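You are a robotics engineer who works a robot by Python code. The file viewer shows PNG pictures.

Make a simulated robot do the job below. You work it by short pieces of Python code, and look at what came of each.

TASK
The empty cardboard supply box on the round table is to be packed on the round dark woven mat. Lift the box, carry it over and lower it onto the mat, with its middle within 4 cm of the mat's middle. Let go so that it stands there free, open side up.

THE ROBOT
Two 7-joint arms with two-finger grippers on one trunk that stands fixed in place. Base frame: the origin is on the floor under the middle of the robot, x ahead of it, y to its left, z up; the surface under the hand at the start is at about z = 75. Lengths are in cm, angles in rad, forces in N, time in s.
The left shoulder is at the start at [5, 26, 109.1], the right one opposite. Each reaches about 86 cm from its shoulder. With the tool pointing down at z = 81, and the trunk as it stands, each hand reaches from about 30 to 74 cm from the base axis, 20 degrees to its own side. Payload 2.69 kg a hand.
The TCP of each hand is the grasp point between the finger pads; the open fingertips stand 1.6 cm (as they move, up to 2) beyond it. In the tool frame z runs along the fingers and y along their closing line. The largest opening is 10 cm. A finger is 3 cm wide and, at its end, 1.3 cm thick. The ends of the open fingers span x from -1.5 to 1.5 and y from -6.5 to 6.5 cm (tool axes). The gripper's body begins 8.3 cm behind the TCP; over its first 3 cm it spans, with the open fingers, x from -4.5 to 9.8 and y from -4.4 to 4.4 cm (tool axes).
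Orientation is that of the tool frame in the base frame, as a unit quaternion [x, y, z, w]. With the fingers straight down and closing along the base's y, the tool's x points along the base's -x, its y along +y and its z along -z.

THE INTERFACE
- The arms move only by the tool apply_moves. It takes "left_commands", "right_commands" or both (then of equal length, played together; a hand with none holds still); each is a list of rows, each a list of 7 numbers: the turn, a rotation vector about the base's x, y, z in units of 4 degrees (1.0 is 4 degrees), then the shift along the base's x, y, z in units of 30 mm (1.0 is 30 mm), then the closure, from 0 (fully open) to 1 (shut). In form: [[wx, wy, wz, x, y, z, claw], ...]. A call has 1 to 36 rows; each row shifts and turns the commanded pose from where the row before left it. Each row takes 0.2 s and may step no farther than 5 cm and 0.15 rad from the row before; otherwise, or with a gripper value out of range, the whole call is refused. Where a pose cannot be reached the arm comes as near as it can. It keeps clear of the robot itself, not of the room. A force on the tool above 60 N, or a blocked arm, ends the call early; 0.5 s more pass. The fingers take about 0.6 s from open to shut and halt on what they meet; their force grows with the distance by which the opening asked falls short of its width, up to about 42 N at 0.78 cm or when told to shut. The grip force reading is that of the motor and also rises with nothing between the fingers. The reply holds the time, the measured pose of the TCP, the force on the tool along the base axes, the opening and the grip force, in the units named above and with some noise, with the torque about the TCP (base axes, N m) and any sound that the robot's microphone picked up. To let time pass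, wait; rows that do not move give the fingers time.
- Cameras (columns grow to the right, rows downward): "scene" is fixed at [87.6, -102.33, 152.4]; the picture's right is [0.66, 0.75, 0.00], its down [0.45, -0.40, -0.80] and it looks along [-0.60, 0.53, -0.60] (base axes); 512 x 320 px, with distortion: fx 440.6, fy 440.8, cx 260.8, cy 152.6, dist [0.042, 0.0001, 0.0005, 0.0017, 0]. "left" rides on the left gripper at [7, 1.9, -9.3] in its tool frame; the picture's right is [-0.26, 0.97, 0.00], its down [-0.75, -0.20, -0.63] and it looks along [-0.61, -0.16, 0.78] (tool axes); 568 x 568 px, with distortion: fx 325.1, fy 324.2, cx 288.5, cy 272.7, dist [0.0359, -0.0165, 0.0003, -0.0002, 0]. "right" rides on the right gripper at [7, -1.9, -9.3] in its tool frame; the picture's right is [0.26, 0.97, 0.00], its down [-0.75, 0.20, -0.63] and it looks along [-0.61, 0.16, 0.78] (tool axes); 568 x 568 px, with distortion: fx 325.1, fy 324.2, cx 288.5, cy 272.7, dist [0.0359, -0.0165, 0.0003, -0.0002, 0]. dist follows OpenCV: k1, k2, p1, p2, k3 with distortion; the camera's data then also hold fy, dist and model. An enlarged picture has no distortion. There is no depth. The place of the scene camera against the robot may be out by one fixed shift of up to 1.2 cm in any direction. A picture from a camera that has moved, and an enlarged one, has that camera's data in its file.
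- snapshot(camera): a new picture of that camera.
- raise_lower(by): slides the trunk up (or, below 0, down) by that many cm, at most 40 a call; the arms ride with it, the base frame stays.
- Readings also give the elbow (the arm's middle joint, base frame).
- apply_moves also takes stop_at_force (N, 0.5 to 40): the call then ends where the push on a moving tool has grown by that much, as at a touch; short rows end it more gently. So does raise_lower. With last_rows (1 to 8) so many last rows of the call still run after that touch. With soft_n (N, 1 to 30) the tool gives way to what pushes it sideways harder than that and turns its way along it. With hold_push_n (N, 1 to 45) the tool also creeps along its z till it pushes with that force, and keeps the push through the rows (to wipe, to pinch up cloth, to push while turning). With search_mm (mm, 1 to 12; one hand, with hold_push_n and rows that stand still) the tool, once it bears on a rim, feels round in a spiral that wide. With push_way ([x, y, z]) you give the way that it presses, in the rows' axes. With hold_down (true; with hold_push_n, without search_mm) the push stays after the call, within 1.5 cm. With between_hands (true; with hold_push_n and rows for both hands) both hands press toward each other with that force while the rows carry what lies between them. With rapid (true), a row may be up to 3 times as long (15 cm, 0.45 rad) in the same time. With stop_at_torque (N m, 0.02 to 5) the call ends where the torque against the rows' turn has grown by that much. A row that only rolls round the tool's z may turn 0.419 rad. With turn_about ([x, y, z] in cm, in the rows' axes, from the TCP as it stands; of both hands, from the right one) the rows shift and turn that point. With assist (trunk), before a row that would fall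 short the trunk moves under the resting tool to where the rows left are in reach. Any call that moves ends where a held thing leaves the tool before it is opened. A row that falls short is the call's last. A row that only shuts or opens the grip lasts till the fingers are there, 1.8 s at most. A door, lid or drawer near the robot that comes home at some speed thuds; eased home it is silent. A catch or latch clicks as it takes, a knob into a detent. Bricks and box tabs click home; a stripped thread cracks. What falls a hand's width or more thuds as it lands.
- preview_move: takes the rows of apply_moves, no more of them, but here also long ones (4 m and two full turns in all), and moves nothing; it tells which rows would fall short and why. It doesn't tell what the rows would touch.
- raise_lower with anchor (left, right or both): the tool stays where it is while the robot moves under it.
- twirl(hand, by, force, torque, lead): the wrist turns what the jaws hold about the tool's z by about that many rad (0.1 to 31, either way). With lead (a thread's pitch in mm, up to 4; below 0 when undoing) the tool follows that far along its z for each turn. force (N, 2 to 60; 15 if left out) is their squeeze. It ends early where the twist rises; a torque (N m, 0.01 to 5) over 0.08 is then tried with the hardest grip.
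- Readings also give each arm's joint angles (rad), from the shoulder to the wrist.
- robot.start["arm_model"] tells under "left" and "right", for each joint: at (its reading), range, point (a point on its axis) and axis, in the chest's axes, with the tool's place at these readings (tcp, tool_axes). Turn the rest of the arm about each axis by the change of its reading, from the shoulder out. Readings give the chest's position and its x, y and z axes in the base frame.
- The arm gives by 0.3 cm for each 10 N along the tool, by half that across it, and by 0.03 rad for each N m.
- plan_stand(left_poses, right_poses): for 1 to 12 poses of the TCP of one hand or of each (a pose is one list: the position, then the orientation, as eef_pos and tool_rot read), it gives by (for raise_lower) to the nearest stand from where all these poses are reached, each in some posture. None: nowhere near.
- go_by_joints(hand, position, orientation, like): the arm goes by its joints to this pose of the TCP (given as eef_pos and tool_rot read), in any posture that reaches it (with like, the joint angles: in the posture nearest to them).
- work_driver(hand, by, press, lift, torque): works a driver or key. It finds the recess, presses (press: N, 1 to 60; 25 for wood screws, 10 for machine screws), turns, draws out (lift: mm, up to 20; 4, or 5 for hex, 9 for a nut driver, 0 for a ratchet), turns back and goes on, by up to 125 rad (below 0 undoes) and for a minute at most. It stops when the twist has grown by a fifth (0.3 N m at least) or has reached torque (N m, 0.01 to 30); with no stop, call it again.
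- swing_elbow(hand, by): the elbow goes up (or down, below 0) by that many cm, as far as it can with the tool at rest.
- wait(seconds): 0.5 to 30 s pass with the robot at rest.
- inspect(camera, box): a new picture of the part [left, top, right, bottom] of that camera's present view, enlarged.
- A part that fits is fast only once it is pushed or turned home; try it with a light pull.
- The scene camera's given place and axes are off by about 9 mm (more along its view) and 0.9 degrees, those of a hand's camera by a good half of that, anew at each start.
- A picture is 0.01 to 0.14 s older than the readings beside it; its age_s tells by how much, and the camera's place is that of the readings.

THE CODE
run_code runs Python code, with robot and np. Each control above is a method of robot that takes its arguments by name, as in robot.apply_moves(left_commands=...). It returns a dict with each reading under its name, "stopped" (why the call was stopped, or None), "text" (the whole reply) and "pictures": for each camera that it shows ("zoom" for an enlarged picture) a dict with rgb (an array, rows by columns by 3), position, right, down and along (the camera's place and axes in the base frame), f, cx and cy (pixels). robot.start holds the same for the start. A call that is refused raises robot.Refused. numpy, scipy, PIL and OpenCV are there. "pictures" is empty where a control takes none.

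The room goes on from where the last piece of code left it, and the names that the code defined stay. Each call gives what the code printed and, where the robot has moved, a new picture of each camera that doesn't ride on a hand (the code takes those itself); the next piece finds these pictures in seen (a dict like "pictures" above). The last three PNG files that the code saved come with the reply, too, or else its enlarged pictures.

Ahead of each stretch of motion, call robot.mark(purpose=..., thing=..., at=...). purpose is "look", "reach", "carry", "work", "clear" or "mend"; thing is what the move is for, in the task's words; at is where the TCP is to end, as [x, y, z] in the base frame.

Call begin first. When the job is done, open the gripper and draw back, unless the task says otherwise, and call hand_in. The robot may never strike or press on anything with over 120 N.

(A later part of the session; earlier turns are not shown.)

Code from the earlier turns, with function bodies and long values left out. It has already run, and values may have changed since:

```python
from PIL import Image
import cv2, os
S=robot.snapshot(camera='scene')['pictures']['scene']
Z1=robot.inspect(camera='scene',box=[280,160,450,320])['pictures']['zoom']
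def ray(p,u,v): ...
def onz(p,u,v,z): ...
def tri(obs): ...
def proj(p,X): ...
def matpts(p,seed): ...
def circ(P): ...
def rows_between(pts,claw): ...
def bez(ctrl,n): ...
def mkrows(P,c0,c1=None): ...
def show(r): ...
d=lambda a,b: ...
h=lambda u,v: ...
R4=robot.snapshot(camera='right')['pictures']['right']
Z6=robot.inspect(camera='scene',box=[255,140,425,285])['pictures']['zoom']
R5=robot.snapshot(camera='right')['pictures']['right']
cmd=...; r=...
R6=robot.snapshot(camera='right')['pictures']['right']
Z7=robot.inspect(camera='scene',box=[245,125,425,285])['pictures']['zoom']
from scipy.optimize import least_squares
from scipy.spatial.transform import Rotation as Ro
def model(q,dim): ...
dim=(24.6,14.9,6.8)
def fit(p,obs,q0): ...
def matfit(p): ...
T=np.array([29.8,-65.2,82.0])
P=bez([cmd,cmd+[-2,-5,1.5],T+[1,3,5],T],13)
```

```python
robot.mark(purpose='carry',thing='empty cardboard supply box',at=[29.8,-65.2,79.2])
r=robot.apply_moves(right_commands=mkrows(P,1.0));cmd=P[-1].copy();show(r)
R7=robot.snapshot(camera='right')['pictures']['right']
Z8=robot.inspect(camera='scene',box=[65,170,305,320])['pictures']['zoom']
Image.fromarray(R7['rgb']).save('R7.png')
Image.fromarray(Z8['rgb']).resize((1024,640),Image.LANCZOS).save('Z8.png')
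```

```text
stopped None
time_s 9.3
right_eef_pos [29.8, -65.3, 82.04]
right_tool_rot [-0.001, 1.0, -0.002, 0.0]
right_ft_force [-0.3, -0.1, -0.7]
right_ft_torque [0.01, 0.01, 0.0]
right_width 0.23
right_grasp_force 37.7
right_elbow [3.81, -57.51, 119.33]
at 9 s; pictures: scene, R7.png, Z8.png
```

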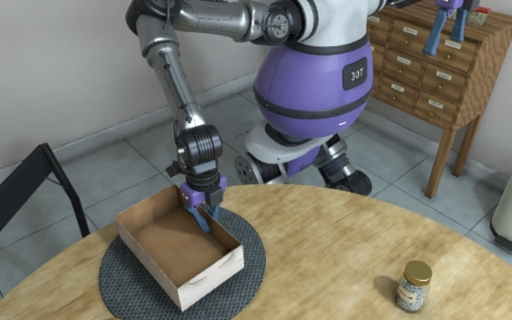

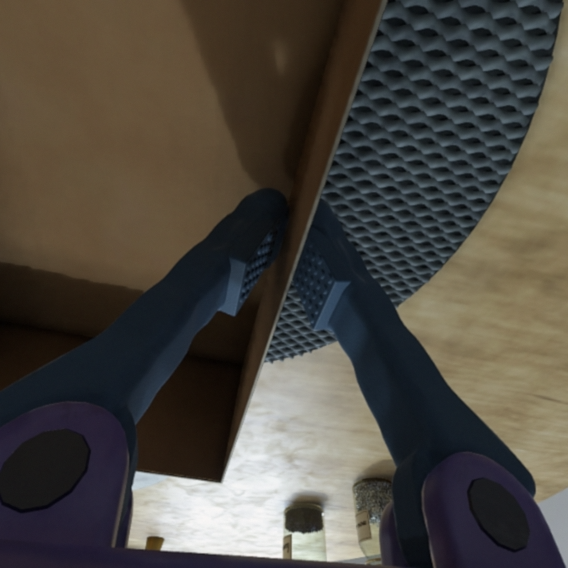

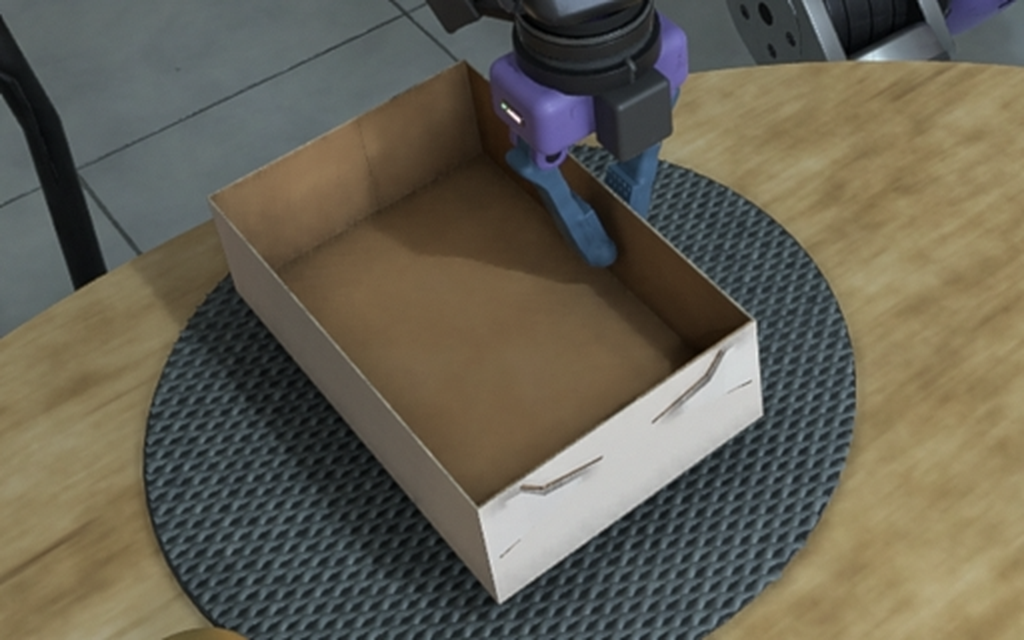

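```python
print(fit(Z8,{'A':(209,197),'B':(465,61),'C':(755,321),'D':(478,509),'A0':(235,287),'D0':(499,604),'C0':(763,415)},[30,-73,78,0,0,0]))
E=[(145,450),(160,372),(195,315),(157,555),(200,615),(700,174),(790,235),(843,320),(857,400),(835,500),(780,576),(715,630)]
print(circ(np.array([onz(Z8,*h(*uv),75.3) for uv in E])))
print(circ(np.array([onz(R7,*uv,75.3) for uv in [(562,2),(552,65),(528,135),(497,198),(455,255),(400,303),(330,344),(270,362)]])))
```

```text
(array([ 29.66, -73.77,  78.96]), array([ 1.25, -0.78, -0.41]), np.float64(1.1284244215831905))
(array([ 29.45, -73.09]), np.float64(17.92283516060258), np.float64(0.09724369666108366))
(array([ 29.58, -72.38]), np.float64(17.972749970060068), np.float64(0.07250877810337725))
at 9 s; pictures: none, as the robot has not moved
```

```python
robot.mark(purpose='carry',thing='empty cardboard supply box',at=[29.8,-65.2,79.1])
dz=[-0.5,-0.5,-0.5,-0.5,-0.4,-0.3,-0.25,-0.2,-0.15]
r=robot.apply_moves(right_commands=[[0,0,0,0,0,d/3,1.0] for d in dz],stop_at_force=3.0);show(r);print(r['text'])
R8=robot.snapshot(camera='right')['pictures']['right']
Z9=robot.inspect(camera='scene',box=[65,170,305,320])['pictures']['zoom']
Image.fromarray(R8['rgb']).save('R8.png')
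Image.fromarray(Z9['rgb']).resize((1024,640),Image.LANCZOS).save('Z9.png')
```

```text
stopped stopped in row 8 (right hand): the force on the tool changed by as much as was asked; the commanded pose now lies on the row's line, as far along as the tool got
time_s 11.4
right_eef_pos [29.82, -65.31, 79.45]
right_tool_rot [-0.001, 1.0, -0.003, -0.001]
right_ft_force [-0.9, -0.2, 1.7]
right_ft_torque [0.0, -0.01, 0.03]
right_width 0.23
right_grasp_force 37.1
right_elbow [4.13, -58.0, 117.49]
time_s: 11.4
left_eef_pos: [43.9, -7.29, 111.9]
left_tool_rot: [0.0, 1.0, 0.0, 0.0]
left_ft_force: [-0.3, -0.5, 0.0]
left_ft_torque: [0.04, -0.01, 0.01]
left_width: 10.0
left_grasp_force: 0.0
left_joint angles: [1.948, -0.072, -1.328, 1.178, -1.288, 1.901, -1.798]
left_elbow: [35.49, 21.73, 121.54]
right_eef_pos: [29.82, -65.31, 79.45]
right_tool_rot: [-0.001, 1.0, -0.003, -0.001]
right_ft_force: [-0.9, -0.2, 1.7]
right_ft_torque: [0.0, -0.01, 0.03]
right_width: 0.23
right_grasp_force: 37.1
right_joint angles: [0.244, 1.88, -0.876, 1.639, 1.883, -0.96, -0.204]
right_elbow: [4.13, -58.0, 117.49]
right joints allow a turn about the tool's z of: [3.665, -2.793]
trunk travel left (down, up): [-14.9, 17.4]
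chest position: [-0.02, -0.1, 108.94]
chest axes: [[1.0, 0.0, 0.0], [0.0, 1.0, -0.0001], [0.0, 0.0001, 1.0]]
stopped in row 8 (right hand): the force on the tool changed by as much as was asked; the commanded pose now lies on the row's line, as far along as the tool got
at 11 s; pictures: scene, R8.png, Z9.png
```

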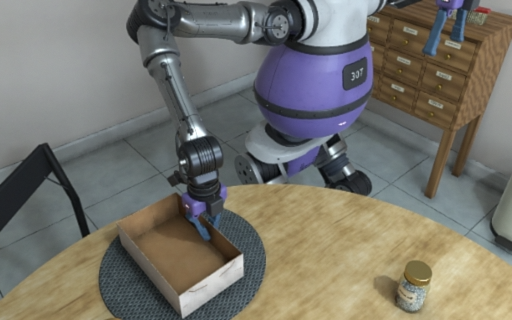

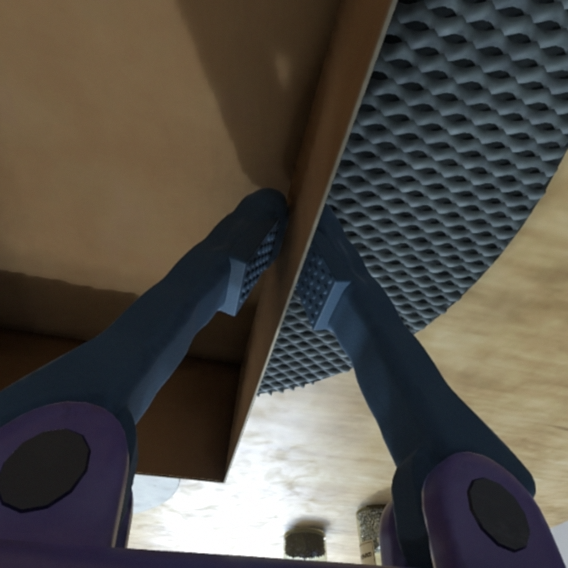

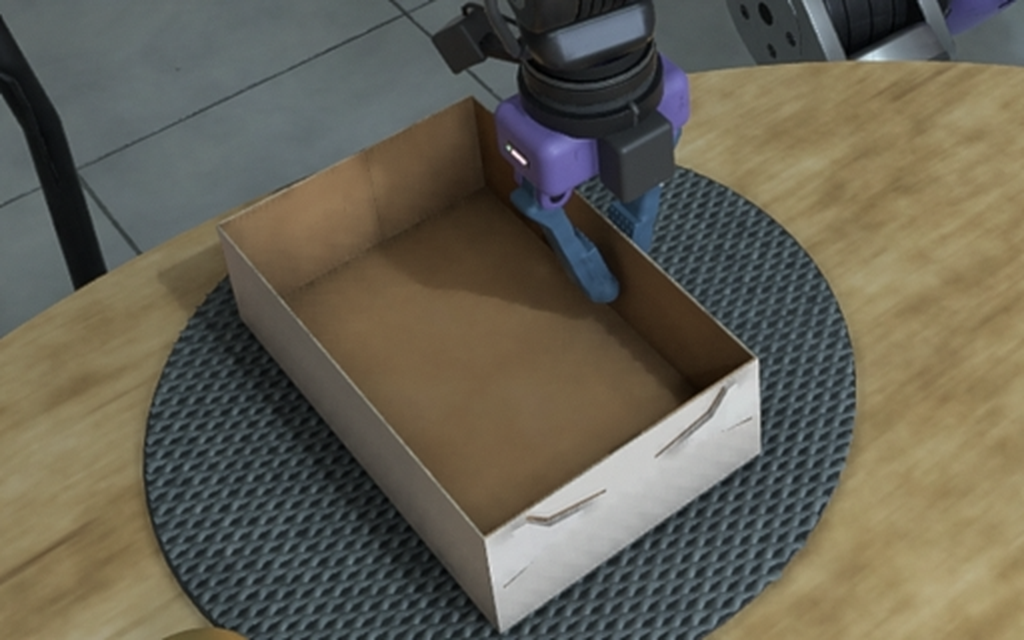

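```python
cur=np.array(r['right_eef_pos']);E_=cur+[1,5,15]
robot.mark(purpose='clear',thing='empty cardboard supply box',at=E_.tolist())
P=bez([cur,cur+[0,0,7],cur+[0,0,12],E_],8)
rows=[[0,0,0,0,0,0,0.5]]+mkrows(P,0.5,0.0)
r=robot.apply_moves(right_commands=rows);show(r)
R9=robot.snapshot(camera='right')['pictures']['right']
Z10=robot.inspect(camera='scene',box=[65,170,305,320])['pictures']['zoom']
Image.fromarray(R9['rgb']).save('R9.png')
Image.fromarray(Z10['rgb']).resize((1024,640),Image.LANCZOS).save('Z10.png')
```

```text
stopped None
time_s 14.1
right_eef_pos [30.66, -60.15, 94.35]
right_tool_rot [0.0, 1.0, -0.001, -0.001]
right_ft_force [0.5, 0.4, 0.5]
right_ft_torque [0.02, 0.01, 0.01]
right_width 10.0
right_grasp_force 0.0
right_elbow [0.96, -54.35, 125.4]
at 14 s; pictures: scene, R9.png, Z10.png
```

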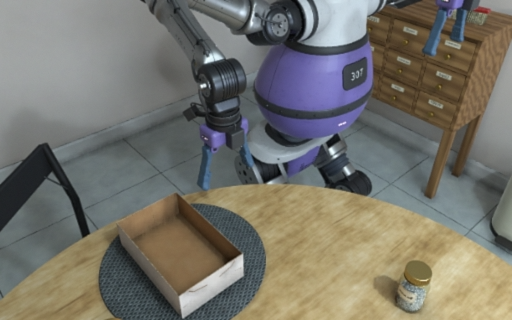

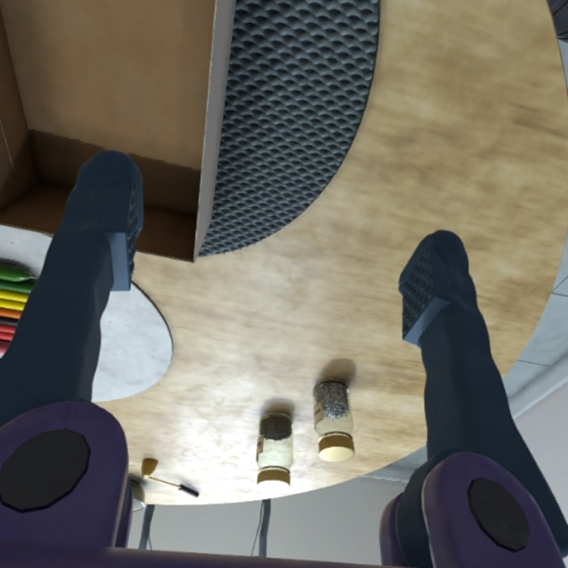

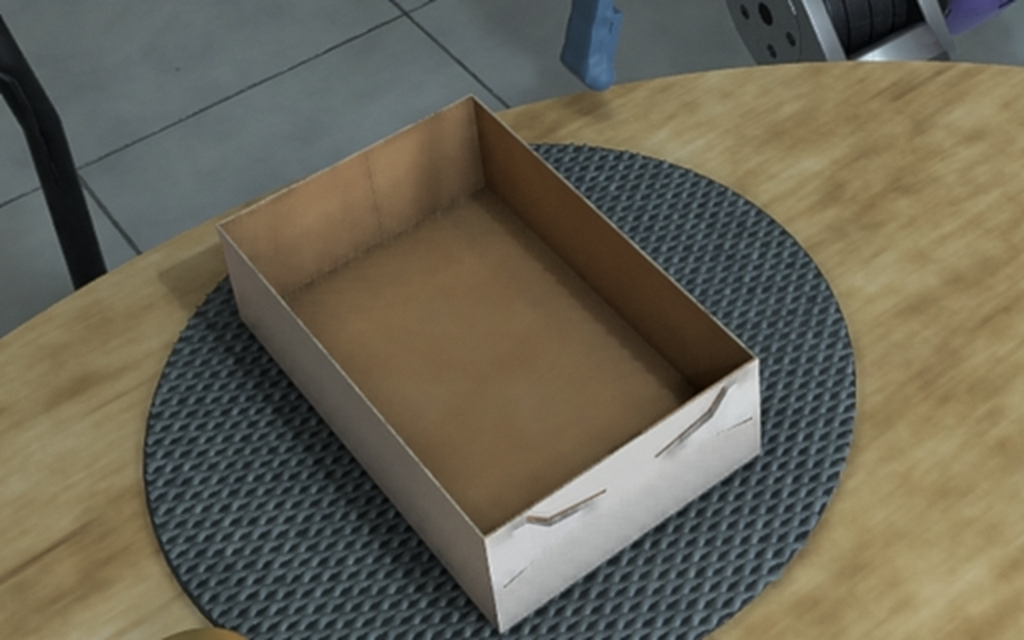

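```python
c,a,e=fit(Z10,{'A':(218,225),'B':(472,96),'C':(758,357),'D':(484,538),'A0':(240,316),'D0':(502,633),'C0':(761,452)},[30,-73,76,0,0,0])
print(c,a,e)
for z in (75.5,c[2]):
    m=circ(np.array([onz(Z10,*h(*uv),z) for uv in E]));print(m,np.linalg.norm(m[0]-c[:2]))
print('jar',tri([(Z1,362,219),(R9,336,454)]))
```

```text
[ 29.71 -73.95  76.69] [-0.73 -0.83 -0.46] 0.9457823585479446
(array([ 29.6 , -73.17]), np.float64(17.87634272179434), np.float64(0.09699144323265078)) 0.7917145044403359
(array([ 30.49, -73.62]), np.float64(17.600586025777783), np.float64(0.09549527366687527)) 0.8570525693117077
jar (array([ 67.26, -44.19,  84.45]), [0.44, 0.44])
at 14 s; pictures: none, as the robot has not moved
```

Request:
hand_in()

```text
Handed in.
```

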